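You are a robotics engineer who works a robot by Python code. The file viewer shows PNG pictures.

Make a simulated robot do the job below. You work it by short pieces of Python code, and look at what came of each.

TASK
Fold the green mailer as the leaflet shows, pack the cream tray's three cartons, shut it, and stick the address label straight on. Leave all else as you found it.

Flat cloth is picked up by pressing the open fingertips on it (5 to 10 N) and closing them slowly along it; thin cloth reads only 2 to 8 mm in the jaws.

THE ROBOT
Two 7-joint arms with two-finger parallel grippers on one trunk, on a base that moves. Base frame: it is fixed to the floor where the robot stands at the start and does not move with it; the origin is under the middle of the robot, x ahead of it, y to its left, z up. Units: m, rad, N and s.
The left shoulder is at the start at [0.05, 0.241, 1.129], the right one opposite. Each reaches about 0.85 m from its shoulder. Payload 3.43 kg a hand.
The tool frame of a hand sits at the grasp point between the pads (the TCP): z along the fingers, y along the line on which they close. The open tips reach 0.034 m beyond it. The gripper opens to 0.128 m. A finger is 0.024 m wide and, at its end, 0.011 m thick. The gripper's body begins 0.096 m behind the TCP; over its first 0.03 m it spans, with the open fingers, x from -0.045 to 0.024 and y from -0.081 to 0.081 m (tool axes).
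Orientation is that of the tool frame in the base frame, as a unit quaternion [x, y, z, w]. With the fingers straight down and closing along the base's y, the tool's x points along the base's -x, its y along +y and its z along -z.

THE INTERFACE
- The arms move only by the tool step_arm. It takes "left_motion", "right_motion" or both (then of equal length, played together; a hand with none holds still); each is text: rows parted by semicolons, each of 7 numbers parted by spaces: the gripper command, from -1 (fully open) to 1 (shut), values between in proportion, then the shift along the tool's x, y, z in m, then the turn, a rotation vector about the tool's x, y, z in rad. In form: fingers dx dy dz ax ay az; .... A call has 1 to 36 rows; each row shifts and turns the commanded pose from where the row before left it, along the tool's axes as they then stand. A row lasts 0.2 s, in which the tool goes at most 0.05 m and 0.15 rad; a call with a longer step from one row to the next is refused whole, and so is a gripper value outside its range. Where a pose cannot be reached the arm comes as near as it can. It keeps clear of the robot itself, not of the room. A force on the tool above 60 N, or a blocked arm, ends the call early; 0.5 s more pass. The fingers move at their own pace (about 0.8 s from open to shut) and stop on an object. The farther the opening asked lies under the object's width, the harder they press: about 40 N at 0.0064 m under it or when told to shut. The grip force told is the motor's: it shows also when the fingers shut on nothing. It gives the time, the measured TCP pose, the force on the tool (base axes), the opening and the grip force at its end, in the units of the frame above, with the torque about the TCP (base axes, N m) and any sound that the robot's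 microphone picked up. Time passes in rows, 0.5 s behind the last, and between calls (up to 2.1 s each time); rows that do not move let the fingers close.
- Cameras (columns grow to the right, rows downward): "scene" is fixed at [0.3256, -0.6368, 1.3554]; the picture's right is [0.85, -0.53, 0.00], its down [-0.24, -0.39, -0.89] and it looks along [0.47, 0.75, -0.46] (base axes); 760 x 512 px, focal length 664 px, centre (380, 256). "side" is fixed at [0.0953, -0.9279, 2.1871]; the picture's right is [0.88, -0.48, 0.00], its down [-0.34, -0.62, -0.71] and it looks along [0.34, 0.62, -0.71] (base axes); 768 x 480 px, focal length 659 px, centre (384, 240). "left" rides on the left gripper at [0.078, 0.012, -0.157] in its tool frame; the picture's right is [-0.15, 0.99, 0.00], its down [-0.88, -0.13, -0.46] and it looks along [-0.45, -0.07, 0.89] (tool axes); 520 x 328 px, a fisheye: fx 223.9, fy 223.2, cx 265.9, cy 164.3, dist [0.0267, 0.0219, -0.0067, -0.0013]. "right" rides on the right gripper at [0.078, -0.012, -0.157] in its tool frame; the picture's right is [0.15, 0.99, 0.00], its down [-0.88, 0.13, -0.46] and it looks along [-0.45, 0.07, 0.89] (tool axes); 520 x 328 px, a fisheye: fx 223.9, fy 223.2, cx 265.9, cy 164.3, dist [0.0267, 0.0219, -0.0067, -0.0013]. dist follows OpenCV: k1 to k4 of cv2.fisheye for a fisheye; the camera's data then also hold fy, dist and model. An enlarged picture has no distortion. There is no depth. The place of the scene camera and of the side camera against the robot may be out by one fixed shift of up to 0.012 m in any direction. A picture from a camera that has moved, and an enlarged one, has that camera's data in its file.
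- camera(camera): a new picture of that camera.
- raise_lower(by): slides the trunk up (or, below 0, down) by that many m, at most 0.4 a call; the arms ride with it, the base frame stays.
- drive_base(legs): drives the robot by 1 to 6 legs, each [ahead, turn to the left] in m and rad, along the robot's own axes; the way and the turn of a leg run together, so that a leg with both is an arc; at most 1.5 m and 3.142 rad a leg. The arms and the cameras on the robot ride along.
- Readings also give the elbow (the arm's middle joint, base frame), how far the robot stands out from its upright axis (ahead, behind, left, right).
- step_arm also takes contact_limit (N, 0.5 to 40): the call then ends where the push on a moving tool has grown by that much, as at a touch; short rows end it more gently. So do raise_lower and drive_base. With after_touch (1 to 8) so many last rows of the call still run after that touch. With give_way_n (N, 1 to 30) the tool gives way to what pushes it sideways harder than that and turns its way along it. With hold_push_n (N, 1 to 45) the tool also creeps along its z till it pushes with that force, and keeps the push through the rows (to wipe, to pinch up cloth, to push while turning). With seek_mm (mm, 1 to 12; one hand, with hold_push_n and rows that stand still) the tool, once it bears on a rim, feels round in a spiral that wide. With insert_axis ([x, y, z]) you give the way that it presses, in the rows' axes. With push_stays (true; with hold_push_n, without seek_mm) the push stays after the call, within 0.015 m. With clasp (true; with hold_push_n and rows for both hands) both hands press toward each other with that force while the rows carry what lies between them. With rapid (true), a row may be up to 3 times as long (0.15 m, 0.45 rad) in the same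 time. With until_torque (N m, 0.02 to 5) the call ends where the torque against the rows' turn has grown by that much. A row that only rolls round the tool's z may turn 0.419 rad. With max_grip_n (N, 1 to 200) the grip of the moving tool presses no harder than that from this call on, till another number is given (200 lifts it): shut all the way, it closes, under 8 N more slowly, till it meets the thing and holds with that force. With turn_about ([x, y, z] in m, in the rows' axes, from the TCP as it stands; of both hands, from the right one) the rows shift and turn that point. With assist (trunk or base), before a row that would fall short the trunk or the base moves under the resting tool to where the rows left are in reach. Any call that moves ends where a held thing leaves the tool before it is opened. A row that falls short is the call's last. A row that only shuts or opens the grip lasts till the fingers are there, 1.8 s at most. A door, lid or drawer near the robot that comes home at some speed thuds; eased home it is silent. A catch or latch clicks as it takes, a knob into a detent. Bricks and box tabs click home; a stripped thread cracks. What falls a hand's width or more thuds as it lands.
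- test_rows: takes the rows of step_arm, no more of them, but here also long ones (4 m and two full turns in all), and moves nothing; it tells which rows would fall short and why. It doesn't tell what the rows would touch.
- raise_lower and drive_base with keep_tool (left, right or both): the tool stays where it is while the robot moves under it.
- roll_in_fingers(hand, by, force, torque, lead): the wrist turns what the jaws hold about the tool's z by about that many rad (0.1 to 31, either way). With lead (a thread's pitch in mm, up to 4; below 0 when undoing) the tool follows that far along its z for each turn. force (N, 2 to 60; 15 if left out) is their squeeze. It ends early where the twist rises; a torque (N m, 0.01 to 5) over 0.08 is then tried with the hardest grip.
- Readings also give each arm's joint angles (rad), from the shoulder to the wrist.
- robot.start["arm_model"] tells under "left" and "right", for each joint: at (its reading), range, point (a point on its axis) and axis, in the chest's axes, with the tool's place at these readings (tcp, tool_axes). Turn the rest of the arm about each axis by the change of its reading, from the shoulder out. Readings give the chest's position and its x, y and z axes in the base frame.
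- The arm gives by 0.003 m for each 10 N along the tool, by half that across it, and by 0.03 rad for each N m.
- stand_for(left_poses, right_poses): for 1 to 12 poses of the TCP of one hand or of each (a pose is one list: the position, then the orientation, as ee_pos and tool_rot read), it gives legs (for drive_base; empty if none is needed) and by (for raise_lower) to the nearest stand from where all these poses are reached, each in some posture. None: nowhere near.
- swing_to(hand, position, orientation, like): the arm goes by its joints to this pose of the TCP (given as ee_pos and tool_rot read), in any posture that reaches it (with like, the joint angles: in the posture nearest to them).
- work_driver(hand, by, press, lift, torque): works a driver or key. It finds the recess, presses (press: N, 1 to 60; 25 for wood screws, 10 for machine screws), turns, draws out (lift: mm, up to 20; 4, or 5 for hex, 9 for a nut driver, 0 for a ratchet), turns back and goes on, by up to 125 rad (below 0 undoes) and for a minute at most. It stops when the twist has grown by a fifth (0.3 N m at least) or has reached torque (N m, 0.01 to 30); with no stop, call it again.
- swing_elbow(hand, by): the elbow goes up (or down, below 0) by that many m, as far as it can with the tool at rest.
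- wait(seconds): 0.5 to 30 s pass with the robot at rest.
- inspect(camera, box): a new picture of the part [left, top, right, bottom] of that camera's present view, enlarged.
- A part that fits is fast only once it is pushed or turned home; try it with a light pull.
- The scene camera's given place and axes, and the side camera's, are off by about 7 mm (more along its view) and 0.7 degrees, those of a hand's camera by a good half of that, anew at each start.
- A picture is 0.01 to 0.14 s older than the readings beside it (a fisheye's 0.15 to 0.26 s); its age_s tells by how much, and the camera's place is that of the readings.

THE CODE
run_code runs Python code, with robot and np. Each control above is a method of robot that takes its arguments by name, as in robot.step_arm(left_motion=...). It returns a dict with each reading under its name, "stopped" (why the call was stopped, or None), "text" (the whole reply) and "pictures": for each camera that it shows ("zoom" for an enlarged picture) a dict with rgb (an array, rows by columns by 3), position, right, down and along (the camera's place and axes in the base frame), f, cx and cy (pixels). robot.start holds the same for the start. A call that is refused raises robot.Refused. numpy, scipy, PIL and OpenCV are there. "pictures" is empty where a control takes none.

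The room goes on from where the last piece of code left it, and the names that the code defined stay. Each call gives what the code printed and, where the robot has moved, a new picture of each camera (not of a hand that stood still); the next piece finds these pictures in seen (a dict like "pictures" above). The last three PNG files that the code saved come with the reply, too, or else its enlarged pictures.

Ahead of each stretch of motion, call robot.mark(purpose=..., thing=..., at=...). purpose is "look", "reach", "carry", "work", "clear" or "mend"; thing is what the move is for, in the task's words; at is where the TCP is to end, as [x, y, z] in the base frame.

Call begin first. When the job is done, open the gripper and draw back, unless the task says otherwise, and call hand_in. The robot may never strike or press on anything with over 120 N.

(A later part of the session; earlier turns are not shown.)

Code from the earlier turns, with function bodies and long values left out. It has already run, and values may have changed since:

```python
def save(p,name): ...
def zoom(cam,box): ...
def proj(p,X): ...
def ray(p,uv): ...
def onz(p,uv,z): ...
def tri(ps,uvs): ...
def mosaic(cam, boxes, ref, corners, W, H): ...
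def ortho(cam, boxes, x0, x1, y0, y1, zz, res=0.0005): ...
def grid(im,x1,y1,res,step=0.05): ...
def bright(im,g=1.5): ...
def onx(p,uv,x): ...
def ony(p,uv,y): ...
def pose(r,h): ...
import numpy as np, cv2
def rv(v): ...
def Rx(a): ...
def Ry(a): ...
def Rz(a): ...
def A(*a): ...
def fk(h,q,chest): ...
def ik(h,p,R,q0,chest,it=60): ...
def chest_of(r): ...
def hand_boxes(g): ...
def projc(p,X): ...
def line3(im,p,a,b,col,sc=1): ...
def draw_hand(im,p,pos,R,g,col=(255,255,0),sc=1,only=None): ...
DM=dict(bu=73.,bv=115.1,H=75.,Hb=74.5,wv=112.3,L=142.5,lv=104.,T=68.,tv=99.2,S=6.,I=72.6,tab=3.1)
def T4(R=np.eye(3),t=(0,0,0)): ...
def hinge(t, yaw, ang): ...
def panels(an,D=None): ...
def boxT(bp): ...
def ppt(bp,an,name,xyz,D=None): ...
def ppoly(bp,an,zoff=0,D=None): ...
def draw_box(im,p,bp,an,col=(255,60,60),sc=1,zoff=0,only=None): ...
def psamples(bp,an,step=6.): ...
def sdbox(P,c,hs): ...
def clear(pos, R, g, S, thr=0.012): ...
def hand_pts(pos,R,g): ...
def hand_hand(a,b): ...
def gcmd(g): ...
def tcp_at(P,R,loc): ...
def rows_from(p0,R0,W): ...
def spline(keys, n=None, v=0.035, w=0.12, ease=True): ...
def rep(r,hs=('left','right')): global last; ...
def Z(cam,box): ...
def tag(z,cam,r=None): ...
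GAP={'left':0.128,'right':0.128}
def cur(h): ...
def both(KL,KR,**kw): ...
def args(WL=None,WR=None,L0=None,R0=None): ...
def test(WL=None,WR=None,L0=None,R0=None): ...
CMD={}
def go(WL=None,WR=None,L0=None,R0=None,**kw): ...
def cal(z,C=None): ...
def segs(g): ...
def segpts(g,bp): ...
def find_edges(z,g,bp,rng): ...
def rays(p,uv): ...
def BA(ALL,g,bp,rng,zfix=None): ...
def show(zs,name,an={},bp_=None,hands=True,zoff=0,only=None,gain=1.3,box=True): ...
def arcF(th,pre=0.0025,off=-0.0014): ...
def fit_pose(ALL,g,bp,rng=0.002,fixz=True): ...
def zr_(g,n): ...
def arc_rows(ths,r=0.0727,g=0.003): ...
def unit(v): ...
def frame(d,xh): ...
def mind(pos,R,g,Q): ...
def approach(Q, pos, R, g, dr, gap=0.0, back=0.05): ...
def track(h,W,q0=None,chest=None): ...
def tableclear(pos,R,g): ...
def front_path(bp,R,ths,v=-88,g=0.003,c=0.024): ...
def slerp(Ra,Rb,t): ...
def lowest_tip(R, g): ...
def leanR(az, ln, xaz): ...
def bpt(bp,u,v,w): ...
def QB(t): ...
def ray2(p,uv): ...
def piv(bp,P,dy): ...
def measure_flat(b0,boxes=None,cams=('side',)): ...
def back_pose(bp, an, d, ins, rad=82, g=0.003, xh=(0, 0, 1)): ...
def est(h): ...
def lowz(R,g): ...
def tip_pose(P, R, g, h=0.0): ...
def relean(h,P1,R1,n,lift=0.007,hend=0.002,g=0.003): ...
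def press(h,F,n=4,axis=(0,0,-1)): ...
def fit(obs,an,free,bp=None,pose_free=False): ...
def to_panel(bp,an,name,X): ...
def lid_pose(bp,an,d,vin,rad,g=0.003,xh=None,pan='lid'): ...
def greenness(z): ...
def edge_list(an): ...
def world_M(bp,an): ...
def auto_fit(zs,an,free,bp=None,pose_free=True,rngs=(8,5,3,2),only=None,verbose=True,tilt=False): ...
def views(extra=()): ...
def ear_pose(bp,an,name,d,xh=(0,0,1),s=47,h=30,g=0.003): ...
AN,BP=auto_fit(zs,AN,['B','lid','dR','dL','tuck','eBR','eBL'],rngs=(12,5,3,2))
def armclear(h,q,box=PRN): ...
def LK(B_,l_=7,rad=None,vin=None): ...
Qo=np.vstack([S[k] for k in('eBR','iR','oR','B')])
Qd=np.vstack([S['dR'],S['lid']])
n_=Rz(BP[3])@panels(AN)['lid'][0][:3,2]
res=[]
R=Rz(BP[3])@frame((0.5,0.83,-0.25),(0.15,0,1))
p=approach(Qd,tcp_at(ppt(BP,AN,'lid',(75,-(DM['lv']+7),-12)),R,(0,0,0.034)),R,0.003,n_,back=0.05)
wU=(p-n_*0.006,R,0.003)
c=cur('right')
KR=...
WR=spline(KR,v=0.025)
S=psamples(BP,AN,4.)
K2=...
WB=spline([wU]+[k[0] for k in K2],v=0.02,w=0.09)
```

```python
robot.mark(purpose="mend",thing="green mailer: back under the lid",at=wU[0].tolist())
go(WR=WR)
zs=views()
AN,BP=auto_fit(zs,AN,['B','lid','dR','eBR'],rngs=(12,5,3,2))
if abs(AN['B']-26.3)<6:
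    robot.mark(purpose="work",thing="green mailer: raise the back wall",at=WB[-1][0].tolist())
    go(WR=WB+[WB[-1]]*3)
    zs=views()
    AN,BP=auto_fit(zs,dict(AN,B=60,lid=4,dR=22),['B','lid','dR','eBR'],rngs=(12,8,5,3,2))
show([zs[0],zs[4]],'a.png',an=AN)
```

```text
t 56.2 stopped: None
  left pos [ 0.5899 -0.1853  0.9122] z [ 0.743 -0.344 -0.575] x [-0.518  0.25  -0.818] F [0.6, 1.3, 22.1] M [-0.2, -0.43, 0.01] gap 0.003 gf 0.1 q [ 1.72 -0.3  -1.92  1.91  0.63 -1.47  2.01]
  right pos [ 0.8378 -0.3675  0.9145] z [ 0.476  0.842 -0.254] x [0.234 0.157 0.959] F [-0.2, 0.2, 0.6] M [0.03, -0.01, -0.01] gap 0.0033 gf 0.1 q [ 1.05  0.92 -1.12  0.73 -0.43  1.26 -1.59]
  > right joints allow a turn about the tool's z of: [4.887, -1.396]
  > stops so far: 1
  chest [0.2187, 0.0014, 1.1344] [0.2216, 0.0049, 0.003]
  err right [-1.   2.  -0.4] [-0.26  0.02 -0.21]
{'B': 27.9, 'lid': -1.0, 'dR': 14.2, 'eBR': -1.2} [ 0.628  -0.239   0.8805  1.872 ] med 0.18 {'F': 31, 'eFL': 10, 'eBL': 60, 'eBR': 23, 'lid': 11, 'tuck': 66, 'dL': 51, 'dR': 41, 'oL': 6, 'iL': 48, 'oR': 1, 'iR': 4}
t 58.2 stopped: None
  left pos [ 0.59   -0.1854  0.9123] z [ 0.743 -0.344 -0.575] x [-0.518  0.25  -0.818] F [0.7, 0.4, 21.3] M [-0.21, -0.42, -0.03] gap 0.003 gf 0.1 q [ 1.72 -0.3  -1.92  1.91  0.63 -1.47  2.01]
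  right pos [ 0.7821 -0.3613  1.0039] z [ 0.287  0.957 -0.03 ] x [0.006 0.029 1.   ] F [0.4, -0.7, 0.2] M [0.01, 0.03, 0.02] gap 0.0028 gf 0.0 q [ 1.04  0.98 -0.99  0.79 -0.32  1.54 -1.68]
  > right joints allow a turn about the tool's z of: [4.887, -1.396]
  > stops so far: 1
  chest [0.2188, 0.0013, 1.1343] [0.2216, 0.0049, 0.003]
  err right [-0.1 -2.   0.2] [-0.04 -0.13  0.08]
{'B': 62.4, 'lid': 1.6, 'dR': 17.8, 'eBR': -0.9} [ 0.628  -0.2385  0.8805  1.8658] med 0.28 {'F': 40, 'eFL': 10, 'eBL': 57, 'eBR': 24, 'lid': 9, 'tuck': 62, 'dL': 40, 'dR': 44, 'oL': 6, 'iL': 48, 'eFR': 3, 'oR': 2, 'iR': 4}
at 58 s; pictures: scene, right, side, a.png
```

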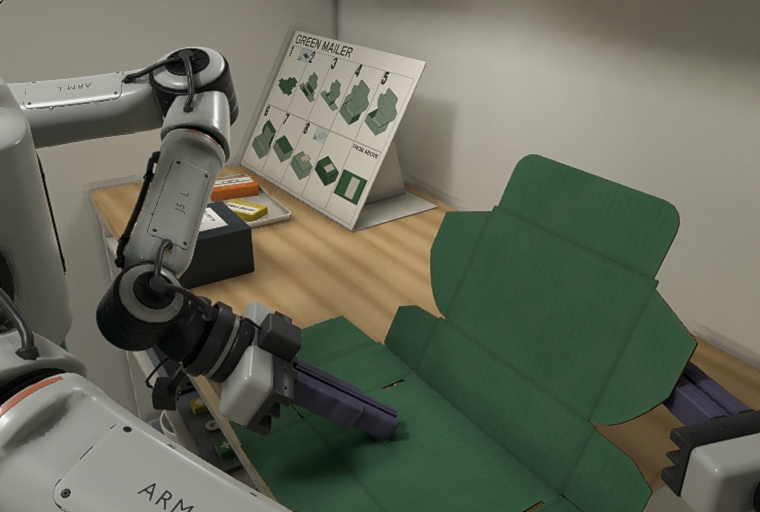

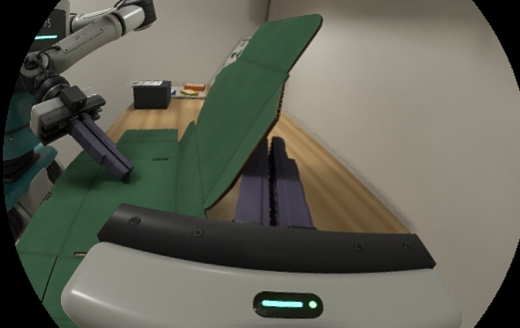

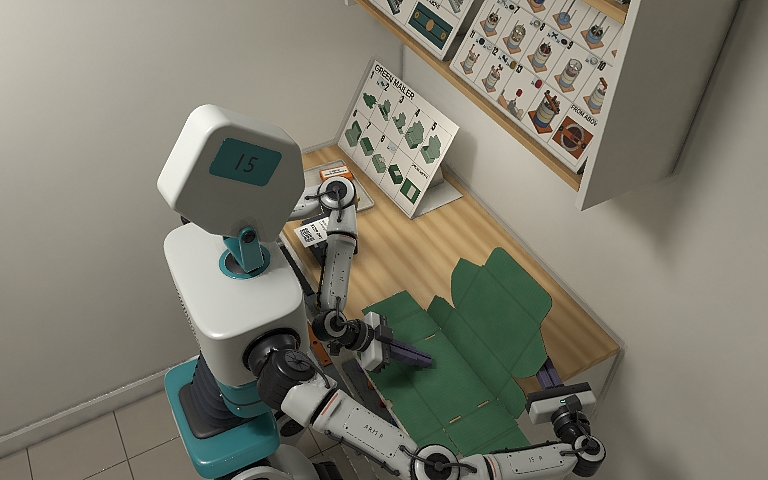

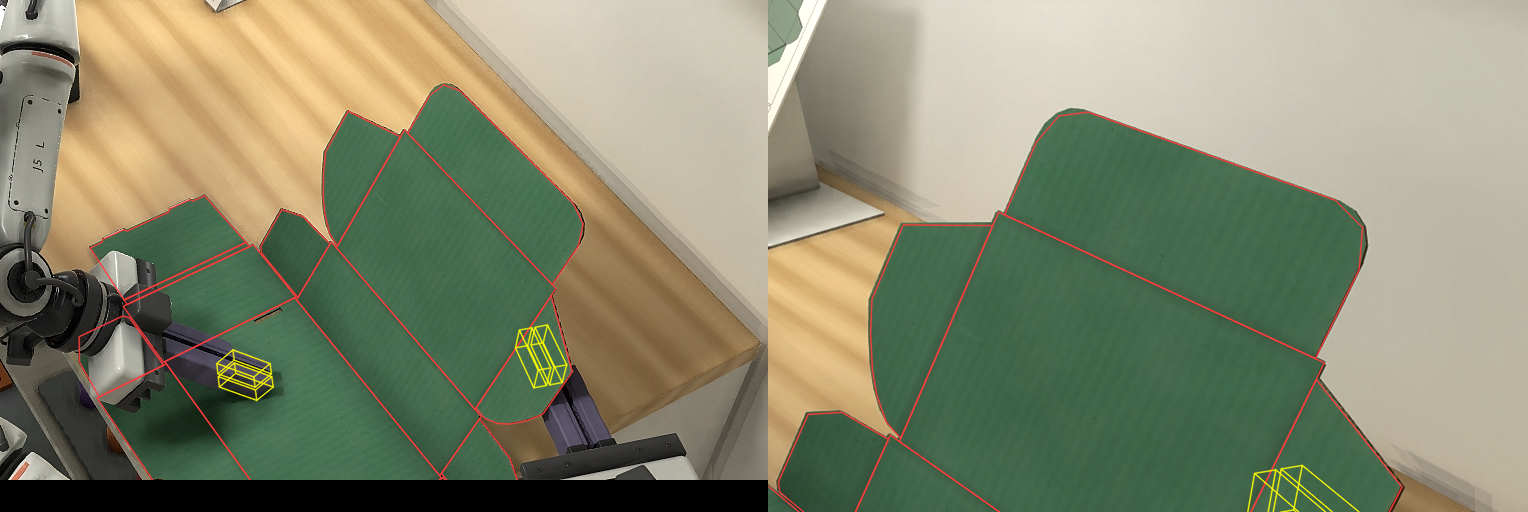

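```python
RH3=leanR(90,30,180)
L0=est('left');p0,R0_,_=cur('left')
P0=p0+R0_@A(0,0,0.034);P1=bpt(BP,0,208,1.5);n=14;WL=[L0,L0]
for i in range(1,n+1):
    s=np.clip((i-1.0)/(n-2),0,1);s=0.5*s+0.5*(0.5-0.5*np.cos(np.pi*s))
    P=P0+(P1-P0)*s;P[2]=P1[2]
    WL.append(tip_pose(P,slerp(R0_,RH3,s),0.003,0.008+0.012*np.sin(np.pi*s) if i<n else 0.002))
w47=lid_pose(BP,dict(AN,B=48,lid=1,dR=20),(0.40,0.915,-0.05),5,76,xh=(0.05,0,1))[0]
W1=spline([cur('right'),w47],n=3);WR=W1+[w47]*(len(WL)-3)
t_=test(WL,WR,L0=L0)
print([round(armclear('left',t[0]),3) for t in track('left',WL)][::3])
robot.mark(purpose="reach",thing="green mailer: hold it by the left side wall",at=WL[-1][0].tolist())
go(WL,WR,L0=L0)
press('left',30)
zs=views()
AN,BP=auto_fit(zs,dict(AN,B=48,lid=1),['B','lid','dR'],rngs=(12,8,5,3,2))
def LK(B_,l_):
    Bs=[48,62,77,92,107,122,137,152,180]
    D=np.array([(0.40,0.915,-0.05),(0.30,0.95,-0.03),(0.18,0.98,-0.1),(0.11,0.97,-0.2),(0.09,0.95,-0.28),(0.09,0.93,-0.35),(0.1,0.92,-0.38),(0.1,0.91,-0.40),(0.1,0.90,-0.42)])
    d=[np.interp(B_,Bs,D[:,i]) for i in range(3)]
    return lid_pose(BP,dict(AN,B=B_,lid=l_,dR=15),d,np.interp(B_,[48,62,107],[5,10,18]),np.interp(B_,[62,107,150],[76,68,55]),xh=(np.interp(B_,[92,122],[0,0.2]),0,1))
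KF=[]
for B_,l_ in[(62,1.6),(77,3),(92,5),(107,6),(122,6),(137,6),(152,5),(165,4),(174,1)]:
    w,S=LK(B_,l_);KF.append(w)
    print(B_,w[0].round(3),round(tableclear(*w)*1000),[(float(a),b,c) for a,b,c in clear(*w,S,0.015) if c not in('lid','dR')][:3],[(float(a),b,c) for a,b,c in clear(*cur('left'),{k:S[k] for k in('lid','dL','tuck','B','eBL')},0.06)[:1]])
WB=spline([cur('right')]+KF,v=0.026,w=0.1);print(len(WB));t_=test(WR=WB)
```

```text
TEST: every row is in reach
[np.float64(0.136), np.float64(0.139), np.float64(0.138), np.float64(0.13), np.float64(0.114), np.float64(0.099)]
t 62.4 stopped: None
  left pos [ 0.6205 -0.0125  0.9173] z [-0.013 -0.497 -0.868] x [-1.    -0.     0.015] F [-1.3, 1.6, 8.4] M [-0.01, 0.04, 0.0] gap 0.003 gf 0.0 q [ 1.54  0.58 -1.56  1.93  1.68 -1.07  1.32]
  right pos [ 0.8059 -0.3614  0.98  ] z [ 0.369  0.928 -0.047] x [0.061 0.026 0.998] F [0.5, 0.2, -0.5] M [0.0, 0.0, -0.01] gap 0.0028 gf 0.1 q [ 1.04  0.96 -1.06  0.77 -0.28  1.44 -1.68]
  > left joints allow a turn about the tool's z of: [4.189, -1.745]
  > right joints allow a turn about the tool's z of: [4.887, -1.396]
  > stops so far: 1
  chest [0.2195, -0.0, 1.1324] [0.2216, 0.0049, 0.003]
  err left [-0.8  1.1 -2.4] [0.2  0.83 0.01]
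  err right [ 0.5 -0.4  0.3] [ 0.2  -0.    0.06]
t 63.4 stopped: None
  left pos [ 0.6207 -0.0104  0.915 ] z [-0.007 -0.506 -0.863] x [-1.     0.     0.008] F [-4.6, 6.7, 29.9] M [0.0, 0.1, 0.0] gap 0.0021 gf 0.2 q [ 1.53  0.59 -1.56  1.94  1.67 -1.06  1.31]
  right pos [ 0.804  -0.3616  0.979 ] z [ 0.368  0.929 -0.045] x [0.058 0.026 0.998] F [0.5, -0.6, 0.4] M [0.04, 0.04, -0.01] gap 0.0028 gf 0.0 q [ 1.04  0.96 -1.06  0.77 -0.28  1.44 -1.68]
  > left joints allow a turn about the tool's z of: [4.189, -1.745]
  > stops so far: 1
  chest [0.2177, 0.0004, 1.1329] [0.2216, 0.0049, 0.003]
{'B': 48.9, 'lid': 1.4, 'dR': 16.2} [ 0.6233 -0.2365  0.8805 -0.0346] med 0.3 {'F': 40, 'eFL': 36, 'eBL': 59, 'eBR': 25, 'lid': 9, 'tuck': 62, 'dL': 40, 'dR': 44, 'oL': 9, 'iL': 69, 'oR': 2, 'iR': 4}
62 [ 0.772 -0.361  1.005] 99 [] []
77 [ 0.736 -0.359  1.024] 129 [] []
92 [ 0.697 -0.356  1.033] 135 [] [(40.3, 'body', 'dL')]
107 [ 0.661 -0.353  1.03 ] 129 [] [(37.2, 'body', 'dL')]
122 [ 0.628 -0.352  1.016] 111 [] [(39.3, 'body', 'dL')]
137 [ 0.601 -0.352  0.992] 87 [] [(36.8, 'tip-1', 'eBL')]
152 [ 0.582 -0.352  0.964] 58 [] [(27.5, 'tip-1', 'eBL')]
165 [ 0.569 -0.351  0.936] 30 [] [(21.8, 'tip-1', 'eBL')]
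174 [ 0.565 -0.351  0.92 ] 14 [(11.3, 'tip+1', 'base'), (14.0, 'tip-1', 'base')] [(21.7, 'tip-1', 'eBL')]
15
TEST: every row is in reach
at 63 s; pictures: scene, right, left, side, 330_zoom.png, 331_zoom.png, 332_zoom.png
```

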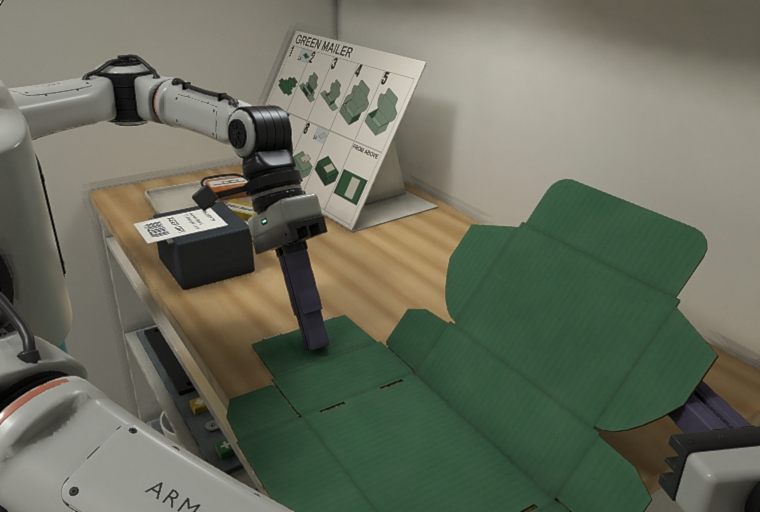

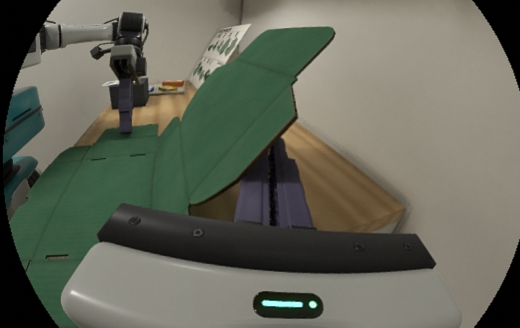

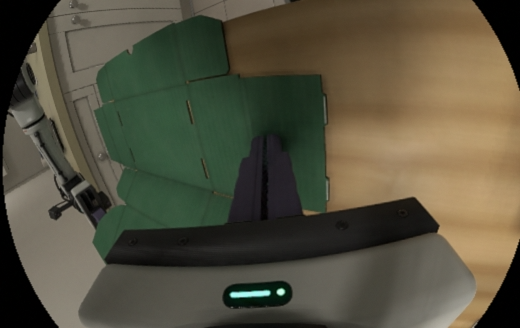

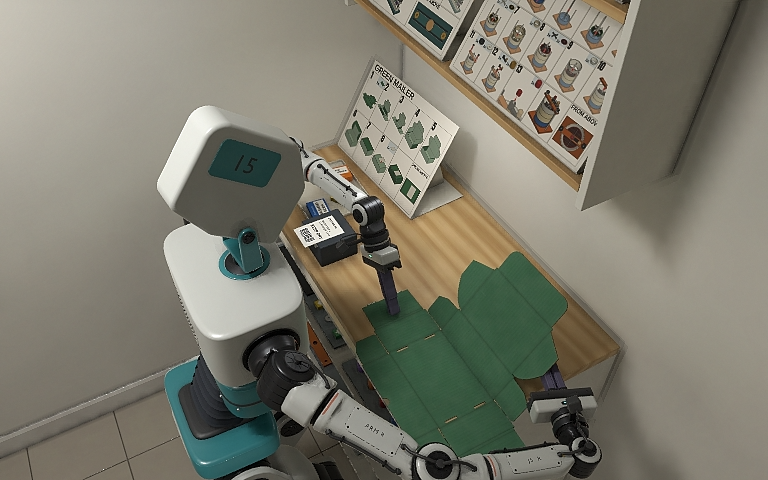

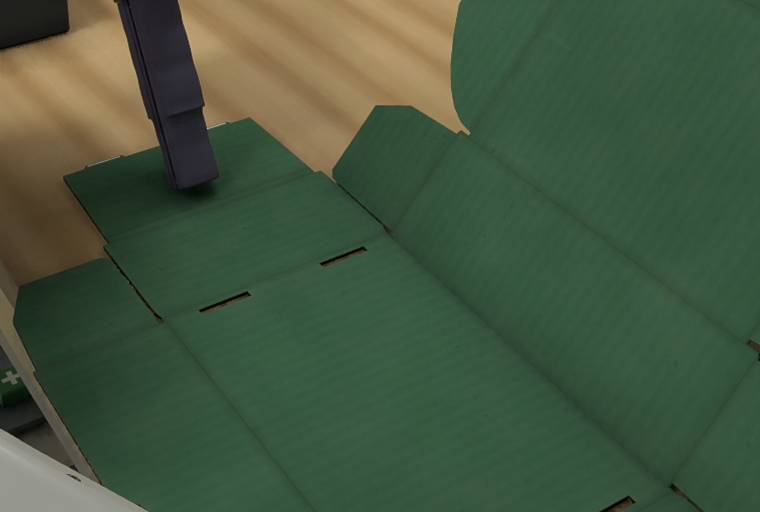

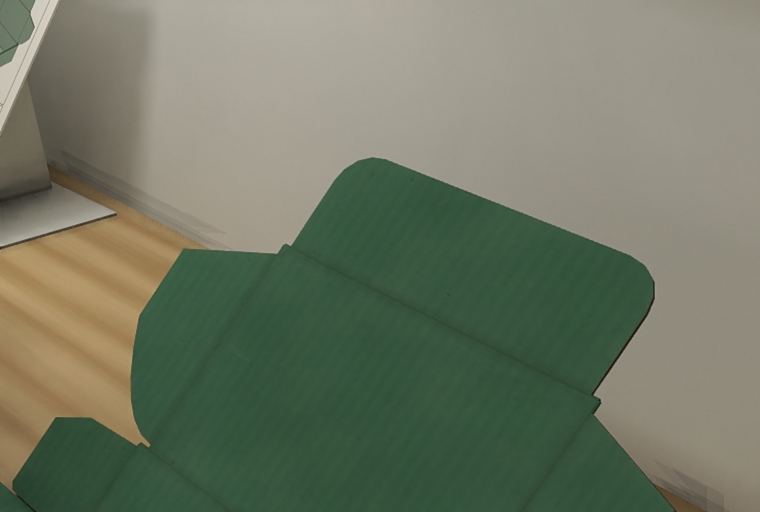

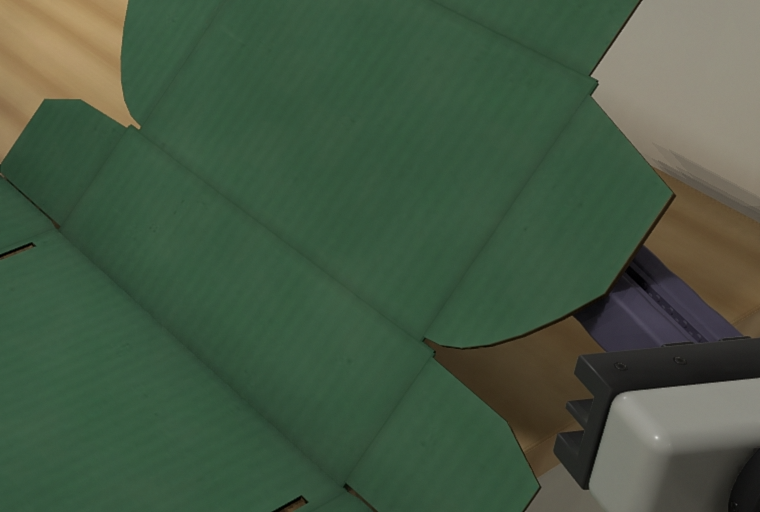

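```python
robot.mark(purpose="work",thing="green mailer: break the back wall's crease",at=KF[5][0].tolist())
WB=spline([cur('right')]+KF[:6],v=0.026,w=0.1)
go(WR=WB)
zs=views()
AN,BP=auto_fit(zs,dict(AN,B=137,lid=6),['B','lid','dR'],rngs=(14,8,5,3,2))
show([zs[1],zs[3]],'a.png',an=AN)
```

```text
t 66.1 stopped: None
  left pos [ 0.6208 -0.0104  0.915 ] z [-0.007 -0.507 -0.862] x [-1.     0.     0.008] F [-3.9, 5.8, 29.3] M [-0.01, 0.1, 0.03] gap 0.0021 gf 0.1 q [ 1.53  0.59 -1.56  1.94  1.67 -1.06  1.31]
  right pos [ 0.6023 -0.3496  0.9968] z [ 0.106  0.92  -0.377] x [0.25  0.343 0.906] F [1.2, -0.4, 1.4] M [0.03, -0.02, -0.05] gap 0.0029 gf 0.1 q [ 0.95  1.59 -1.11  1.61 -0.36  1.39 -1.46]
  > right joints allow a turn about the tool's z of: [4.363, -1.396]
  > stops so far: 1
  chest [0.2178, 0.0005, 1.1327] [0.2216, 0.0049, 0.003]
  err right [1.3 2.3 4.6] [ 0.15  0.03 -0.34]
{'B': 135.7, 'lid': 4.7, 'dR': 16.2} [ 0.6222 -0.2358  0.8805 -0.2817] med 0.26 {'base': 69, 'F': 44, 'B': 49, 'eFL': 36, 'eBL': 10, 'tuck': 24, 'oL': 33, 'iL': 57, 'eFR': 12, 'eBR': 1, 'oR': 2, 'iR': 2, 'dL': 20}
at 66 s; pictures: scene, right, side, a.png
```

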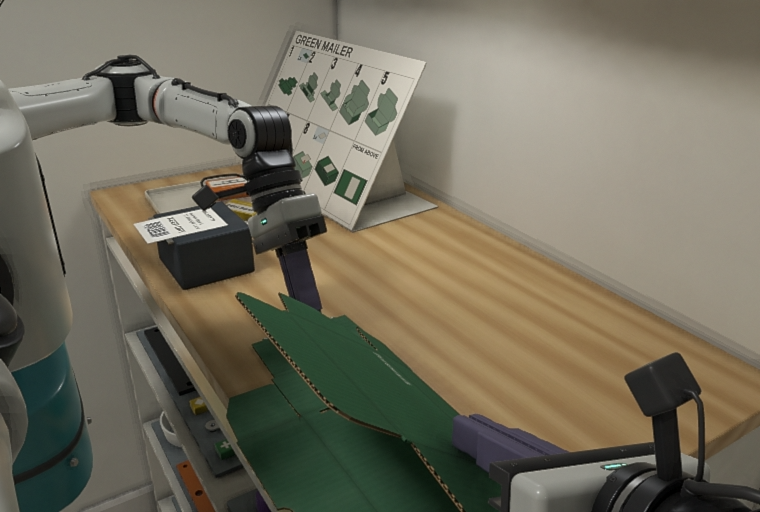

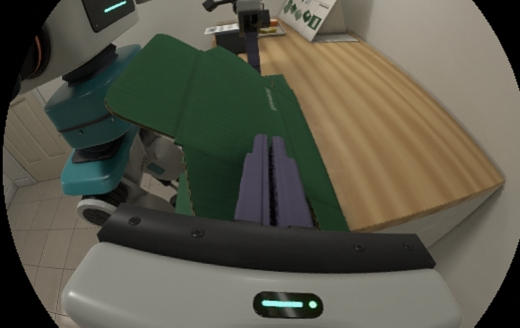

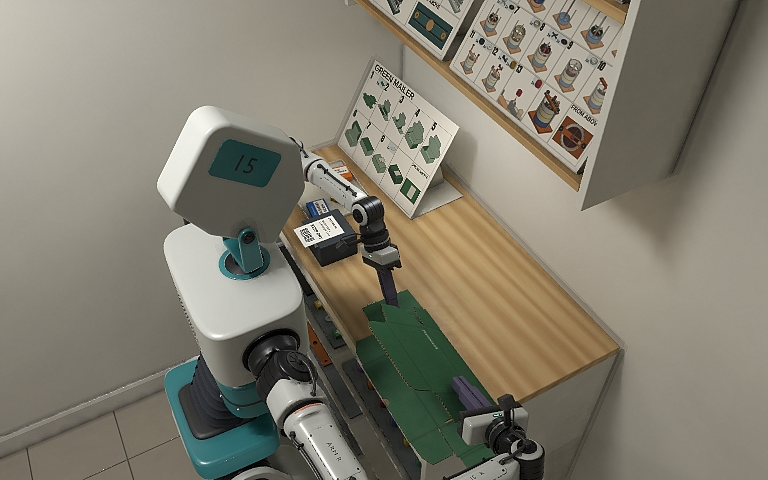

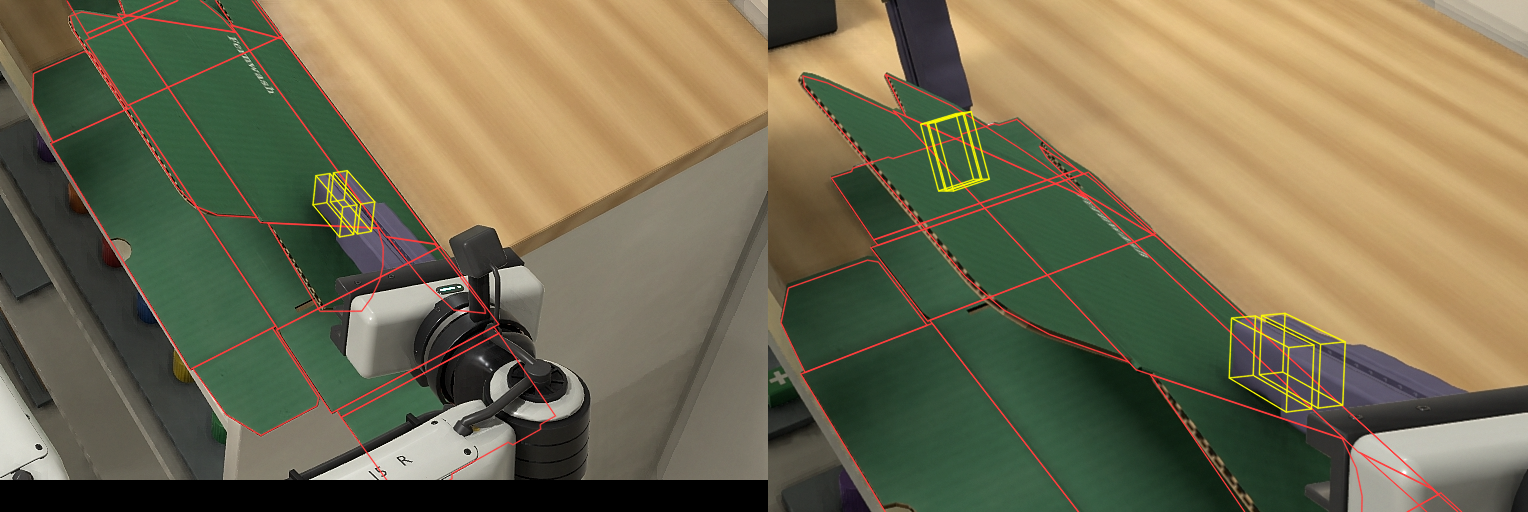

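```python
KF=[LK(*x)[0] for x in[(152,4.5),(165,4),(173,2),(177,0)]]
c=cur('right')
WB=spline([c]+KF,v=0.02,w=0.1)
robot.mark(purpose="work",thing="green mailer: break the back wall's crease",at=KF[-1][0].tolist())
go(WR=WB+[WB[-1]]*2)
zs=views()
AN,BP=auto_fit(zs,dict(AN,B=175,lid=2,dR=5),['B','lid'],rngs=(8,5,3,2))
show([zs[1],zs[3]],'a.png',an=AN)
show([Z('right',[100,20,440,250]),Z('left',[30,20,270,230])],'b.png',box=False,hands=False,gain=1.6)
```

```text
t 67.8 stopped: None
  left pos [ 0.6206 -0.0102  0.9148] z [-0.004 -0.511 -0.859] x [-1.     0.003  0.003] F [-2.8, 4.4, 31.3] M [-0.07, 0.05, -0.05] gap 0.0021 gf 0.1 q [ 1.52  0.59 -1.56  1.94  1.66 -1.05  1.31]
  right pos [ 0.567  -0.3519  0.9332] z [ 0.13   0.916 -0.38 ] x [0.224 0.346 0.911] F [7.8, 0.2, 37.9] M [0.83, -0.52, -0.2] gap 0.0032 gf 0.6 q [ 0.82  1.66 -1.24  1.67 -0.28  1.29 -1.75]
  > right joints allow a turn about the tool's z of: [4.712, -1.222]
  > stops so far: 1
  chest [0.215, 0.0018, 1.1319] [0.2216, 0.0048, 0.003]
  err right [ 4.3 -1.6 18. ] [ 2.12 -2.37 -0.55]
{'B': 163.5, 'lid': 22.8} [ 0.622  -0.2363  0.8805 -0.322 ] med 0.18 {'base': 99, 'F': 4, 'B': 95, 'eFL': 35, 'tuck': 7, 'oL': 10, 'iL': 63, 'eFR': 9, 'eBR': 2, 'oR': 4, 'iR': 12, 'eBL': 1, 'dL': 3}
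at 71 s; pictures: scene, right, side, a.png, b.png
```

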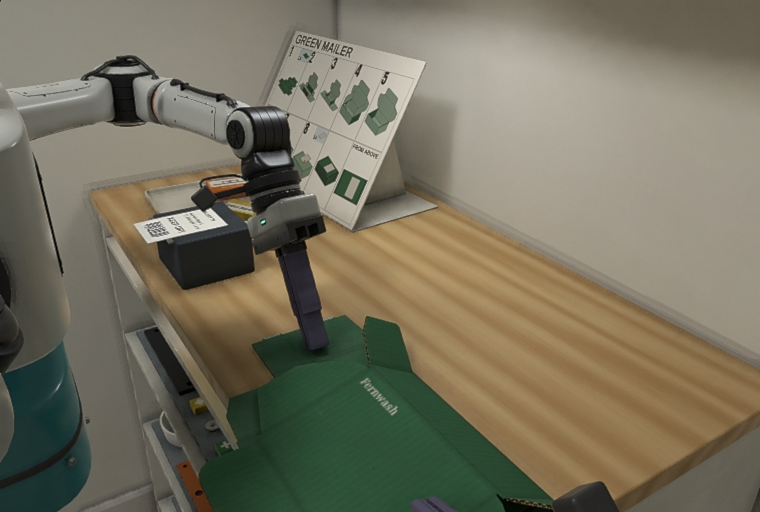

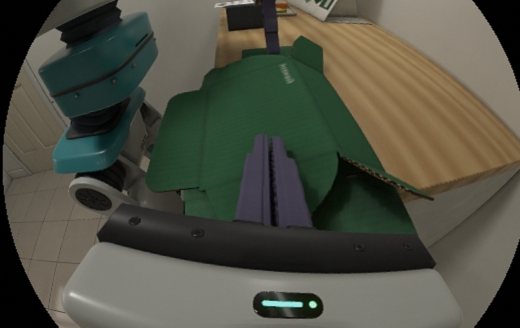

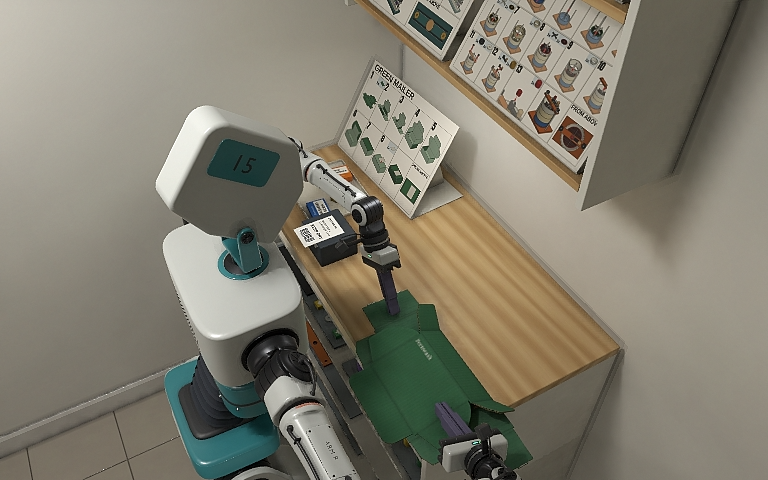

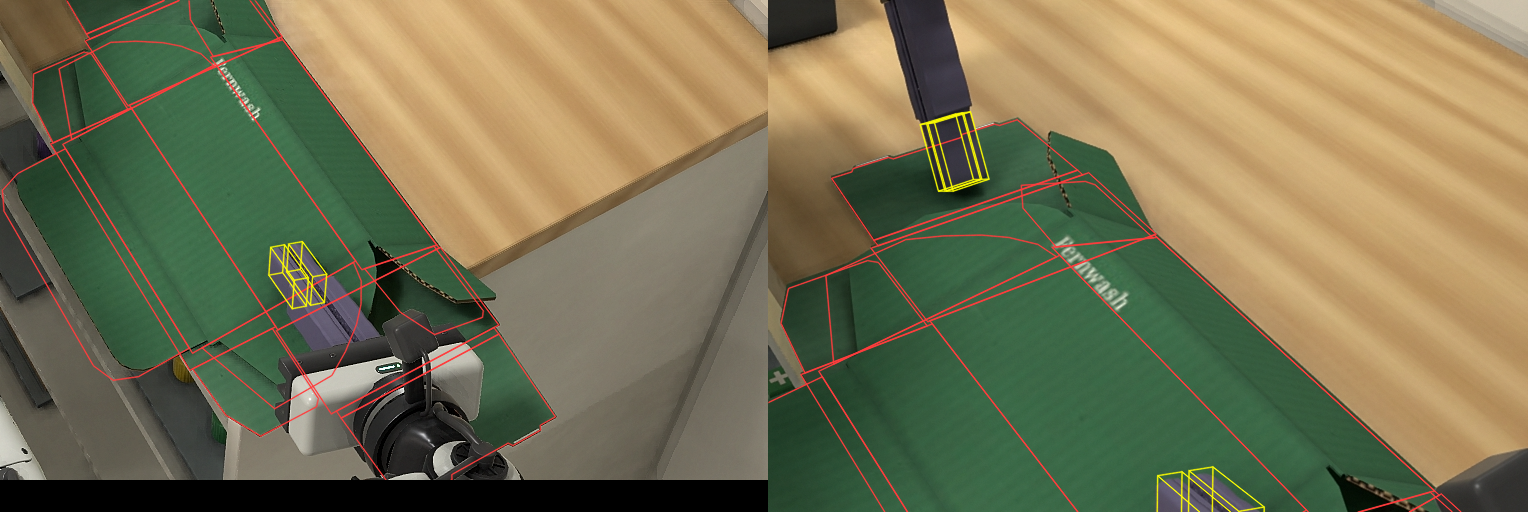

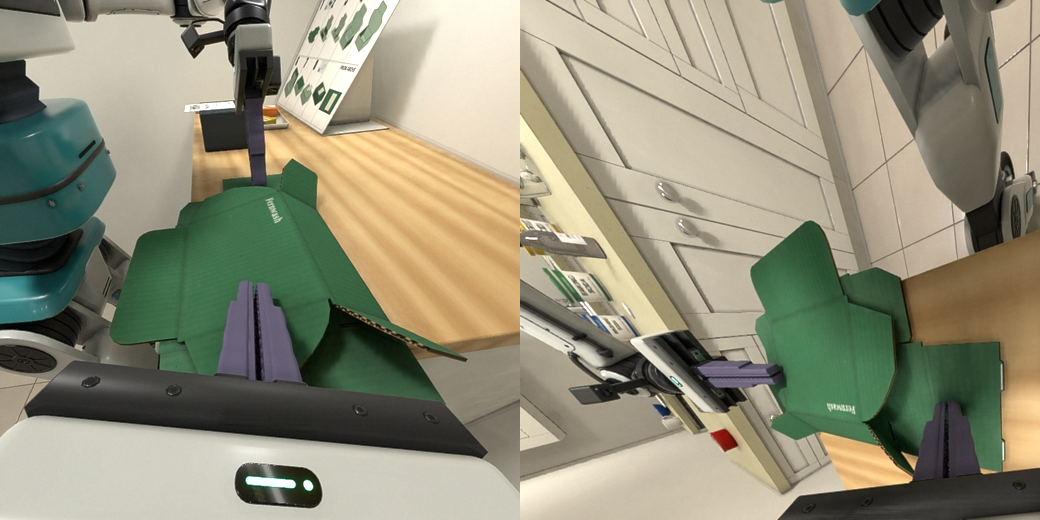

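```python
zs=views([Z('right',[100,20,440,250]),Z('left',[30,20,270,230])])
for B0,l0,e0 in[(150,38,-45),(145,45,-35)]:
    a_,b_=auto_fit(zs,dict(AN,B=B0,lid=l0,eBL=e0,eBR=e0,dR=0,tuck=-5),['B','lid','eBL','eBR','tuck','dL','dR'],rngs=(14,8,5,3,2),pose_free=False)
show([zs[1],zs[3]],'a.png',an=a_,hands=False);show(zs[6:],'b.png',an=a_,hands=False)
show([Z('scene',[330,300,450,400]),Z('side',[465,385,535,435])],'c.png',box=False,hands=False,gain=1.8)
```

```text
{'B': 151.4, 'lid': 42.2, 'eBL': -38.6, 'eBR': 1.2, 'tuck': -13.5, 'dL': -1.0, 'dR': 6.4} [ 0.622  -0.2363  0.8805 -0.322 ] med 0.28 {'base': 110, 'F': 6, 'B': 96, 'eFL': 49, 'eBL': 66, 'tuck': 55, 'oL': 8, 'iL': 98, 'eFR': 20, 'eBR': 6, 'oR': 6, 'iR': 12, 'dL': 6, 'dR': 3}
{'B': 151.6, 'lid': 42.1, 'eBL': -38.8, 'eBR': -38.2, 'tuck': -13.9, 'dL': -1.3, 'dR': 6.1} [ 0.622  -0.2363  0.8805 -0.322 ] med 0.28 {'base': 110, 'F': 6, 'B': 96, 'eFL': 49, 'eBL': 66, 'tuck': 55, 'oL': 8, 'iL': 98, 'eFR': 20, 'eBR': 27, 'oR': 6, 'iR': 12, 'dL': 6, 'dR': 3}
at 76 s; pictures: a.png, b.png, c.png
```

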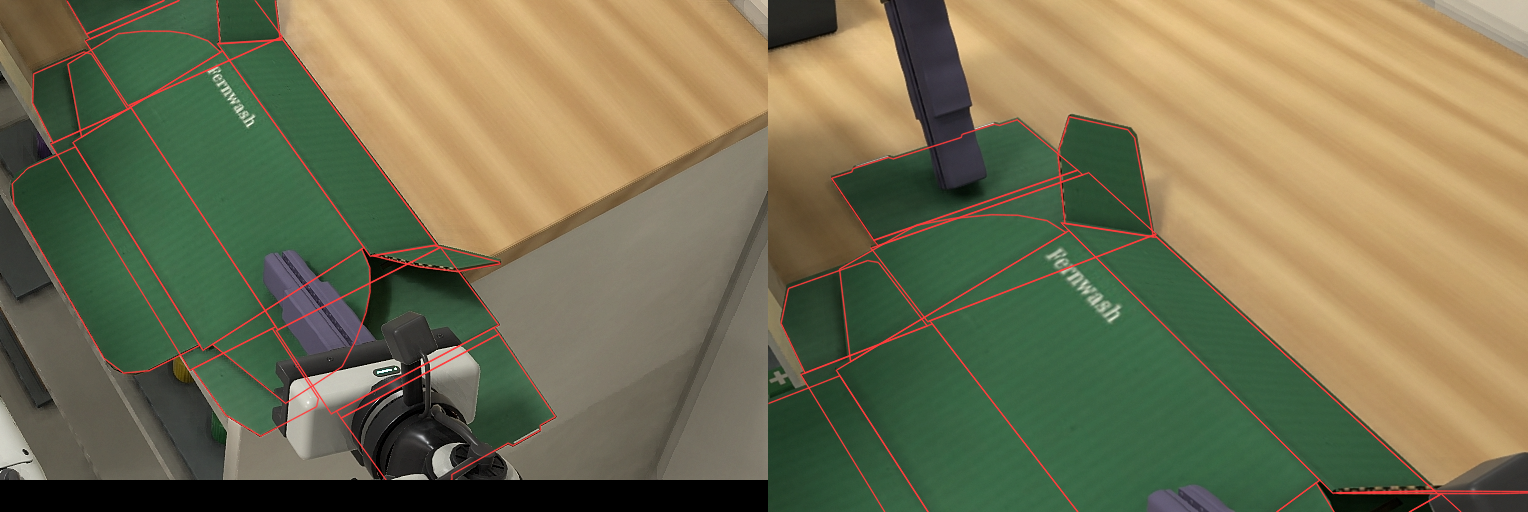

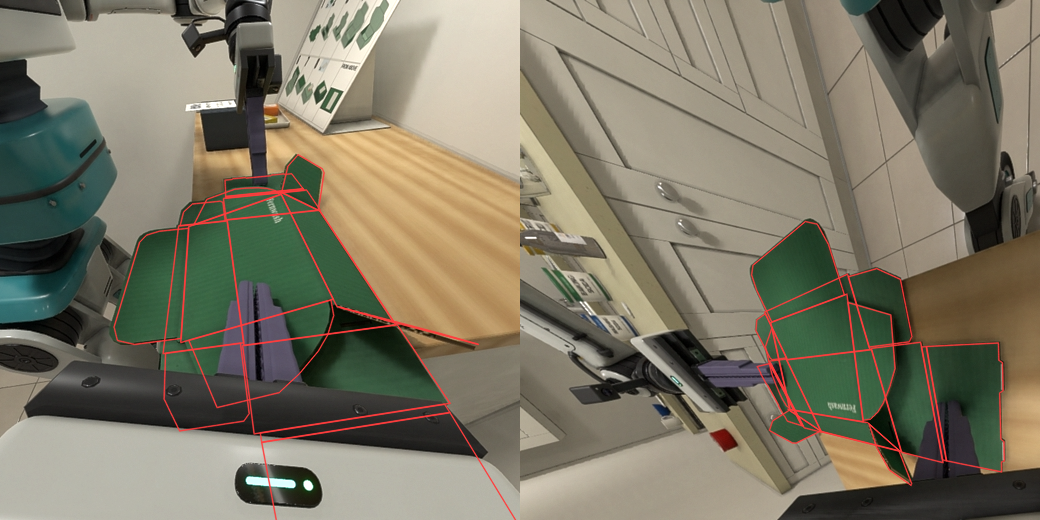

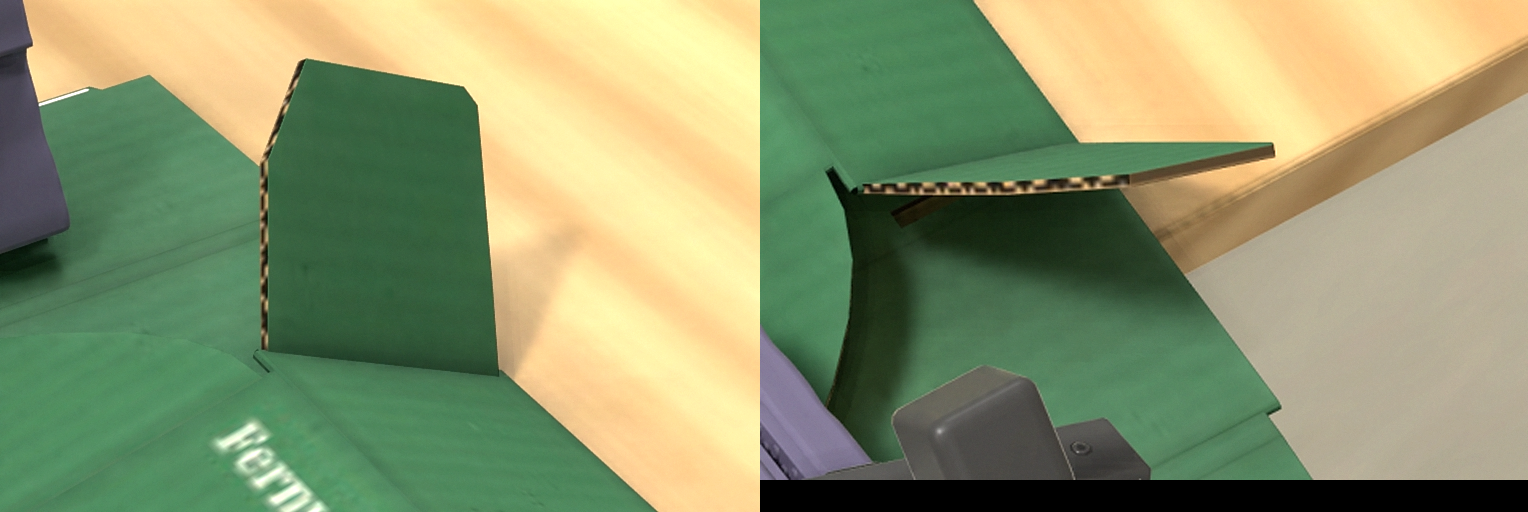

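```python
AN=a_
def est(h,cz=0.00043):
    p,R=pose(last,h);F=np.array(last[h+'_force'],float);M=np.array(last[h+'_wrist_torque'],float)
    if np.linalg.norm(F)<2.0: return (p,R,GAP[h])
    return (p-A(0.0003,0.0003,cz)*F,rv(-0.04*M)@R,GAP[h])
def LK2(B_,l_,rad=55,vin=18):
    Bs=[48,62,77,92,107,122,137,152,180]
    D=np.array([(0.40,0.915,-0.05),(0.30,0.95,-0.03),(0.18,0.98,-0.1),(0.11,0.97,-0.2),(0.09,0.95,-0.28),(0.09,0.93,-0.35),(0.1,0.92,-0.38),(0.1,0.91,-0.40),(0.1,0.90,-0.42)])
    d=[np.interp(B_+l_*0.8,Bs,D[:,i]) for i in range(3)]
    return lid_pose(BP,dict(AN,B=B_,lid=l_,dR=15),d,vin,rad,xh=(np.interp(B_,[80,122],[0,0.2]),0,1))
R0=CMD['right'];R0=(R0[0]+A(0.0013,0.002,0.002),R0[1],R0[2])
KK=[LK2(*x)[0] for x in[(143,30),(128,25),(112,23),(96,21),(80,20),(66,19),(54,18)]]
WB=spline([R0]+KK,v=0.024,w=0.1);print(len(WB),[round(float(t[0][3]),2) for t in track('right',WB)])
robot.mark(purpose="clear",thing="green mailer: let the back wall rise",at=KK[-1][0].tolist())
go(WR=WB+[WB[-1]]*2,R0=R0)
zs=views()
AN,BP=auto_fit(zs,dict(AN,B=62,lid=19,eBL=-17,eBR=-17,tuck=-4,dR=14,dL=0),['B','lid','eBL','eBR','tuck','dL','dR'],rngs=(16,10,5,3,2))
show([zs[0],zs[4]],'a.png',an=AN);print(clear(*cur('right'),psamples(BP,AN,3.),0.02)[:3])
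```

```text
14 [1.67, 1.67, 1.66, 1.63, 1.58, 1.51, 1.43, 1.32, 1.21, 1.08, 0.98, 0.89, 0.85, 0.84]
t 80.1 stopped: None
  left pos [ 0.6209 -0.0106  0.9149] z [-0.005 -0.507 -0.862] x [-1.    -0.     0.006] F [-4.3, 5.0, 31.4] M [-0.02, 0.06, 0.07] gap 0.0022 gf 0.0 q [ 1.52  0.59 -1.56  1.94  1.67 -1.05  1.31]
  right pos [ 0.7656 -0.3558  0.9813] z [ 0.25   0.966 -0.066] x [0.019 0.063 0.998] F [0.6, 0.8, 0.0] M [0.0, 0.0, 0.0] gap 0.0031 gf 0.0 q [ 0.99  1.01 -0.99  0.84 -0.34  1.55 -1.71]
  > right joints allow a turn about the tool's z of: [4.887, -1.396]
  > stops so far: 1
  chest [0.2172, 0.0012, 1.1325] [0.2216, 0.0049, 0.003]
  err right [-0.2 -1.7 -5.9] [-0.28  0.23  0.26]
{'B': 49.2, 'lid': 19.0, 'eBL': -15.1, 'eBR': -49.1, 'tuck': -4.0, 'dL': 0.0, 'dR': 14.0} [ 0.6231 -0.2363  0.8805 -0.0759] med 0.25 {'F': 44, 'eFL': 36, 'oL': 14, 'iL': 61, 'eFR': 5, 'eBR': 5, 'oR': 8, 'iR': 6, 'eBL': 8}
[(np.float64(-9.9), 'fin-1', 'dR'), (np.float64(-7.0), 'tip-1', 'dR'), (np.float64(-6.7), 'tip-1', 'lid')]
at 80 s; pictures: scene, right, side, a.png
```

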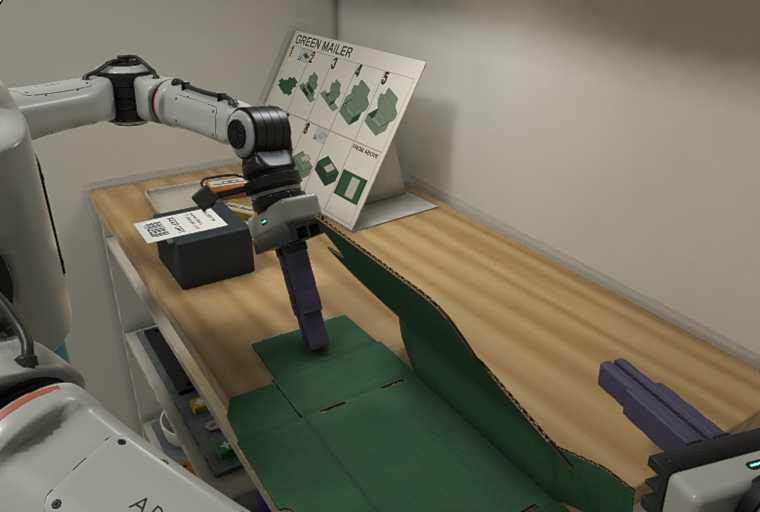

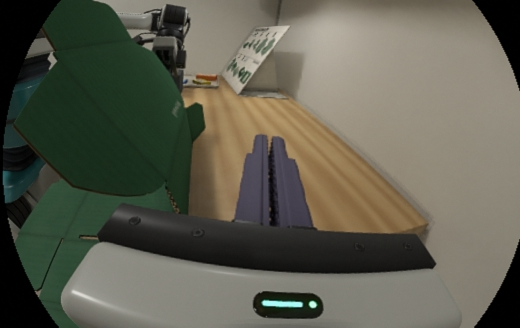

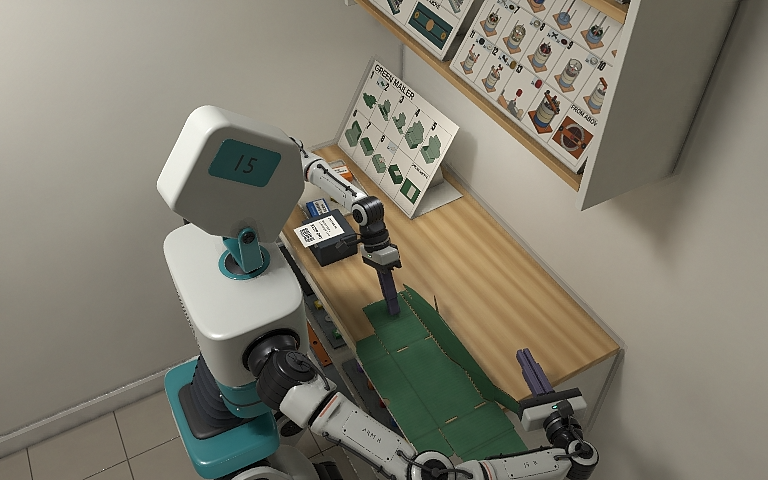

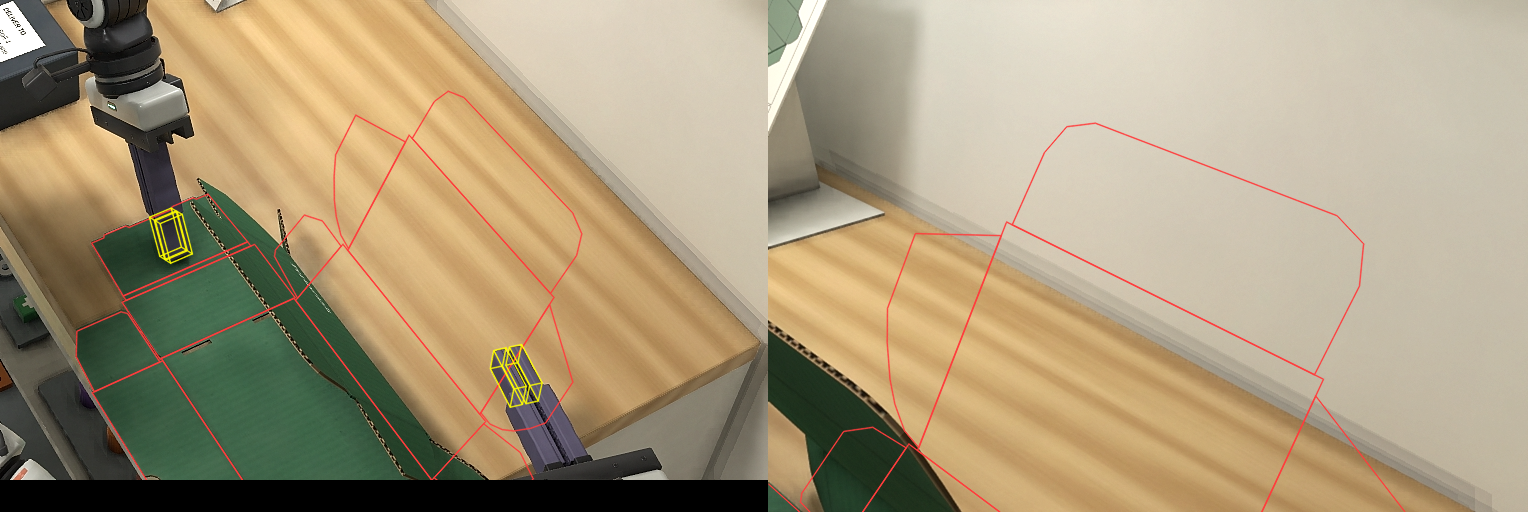

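```python
BP=[0.6222,-0.2363,0.8805,-0.3]
zs=views([Z('right',[0,0,260,240])])
a_,b_=auto_fit(zs,dict(B=97,lid=28,eBL=-22,eBR=-22,tuck=-6,dR=12,dL=0),['B','lid','eBL','eBR','tuck','dL','dR'],rngs=(20,12,8,5,3,2))
show([zs[3],zs[6]],'a.png',an=a_,bp_=b_);print(last['time_s'])
```

```text
{'B': 99.7, 'lid': 34.4, 'eBL': -12.4, 'eBR': -23.1, 'tuck': -26.4, 'dL': -8.8, 'dR': 2.6} [ 0.6231 -0.2363  0.8805 -0.0903] med 0.16 {'F': 49, 'eFL': 36, 'eBR': 29, 'lid': 44, 'dL': 6, 'dR': 8, 'oL': 19, 'iL': 60, 'eFR': 11, 'oR': 8, 'iR': 8, 'tuck': 47, 'B': 6, 'eBL': 4}
80.1
at 80 s; pictures: a.png
```

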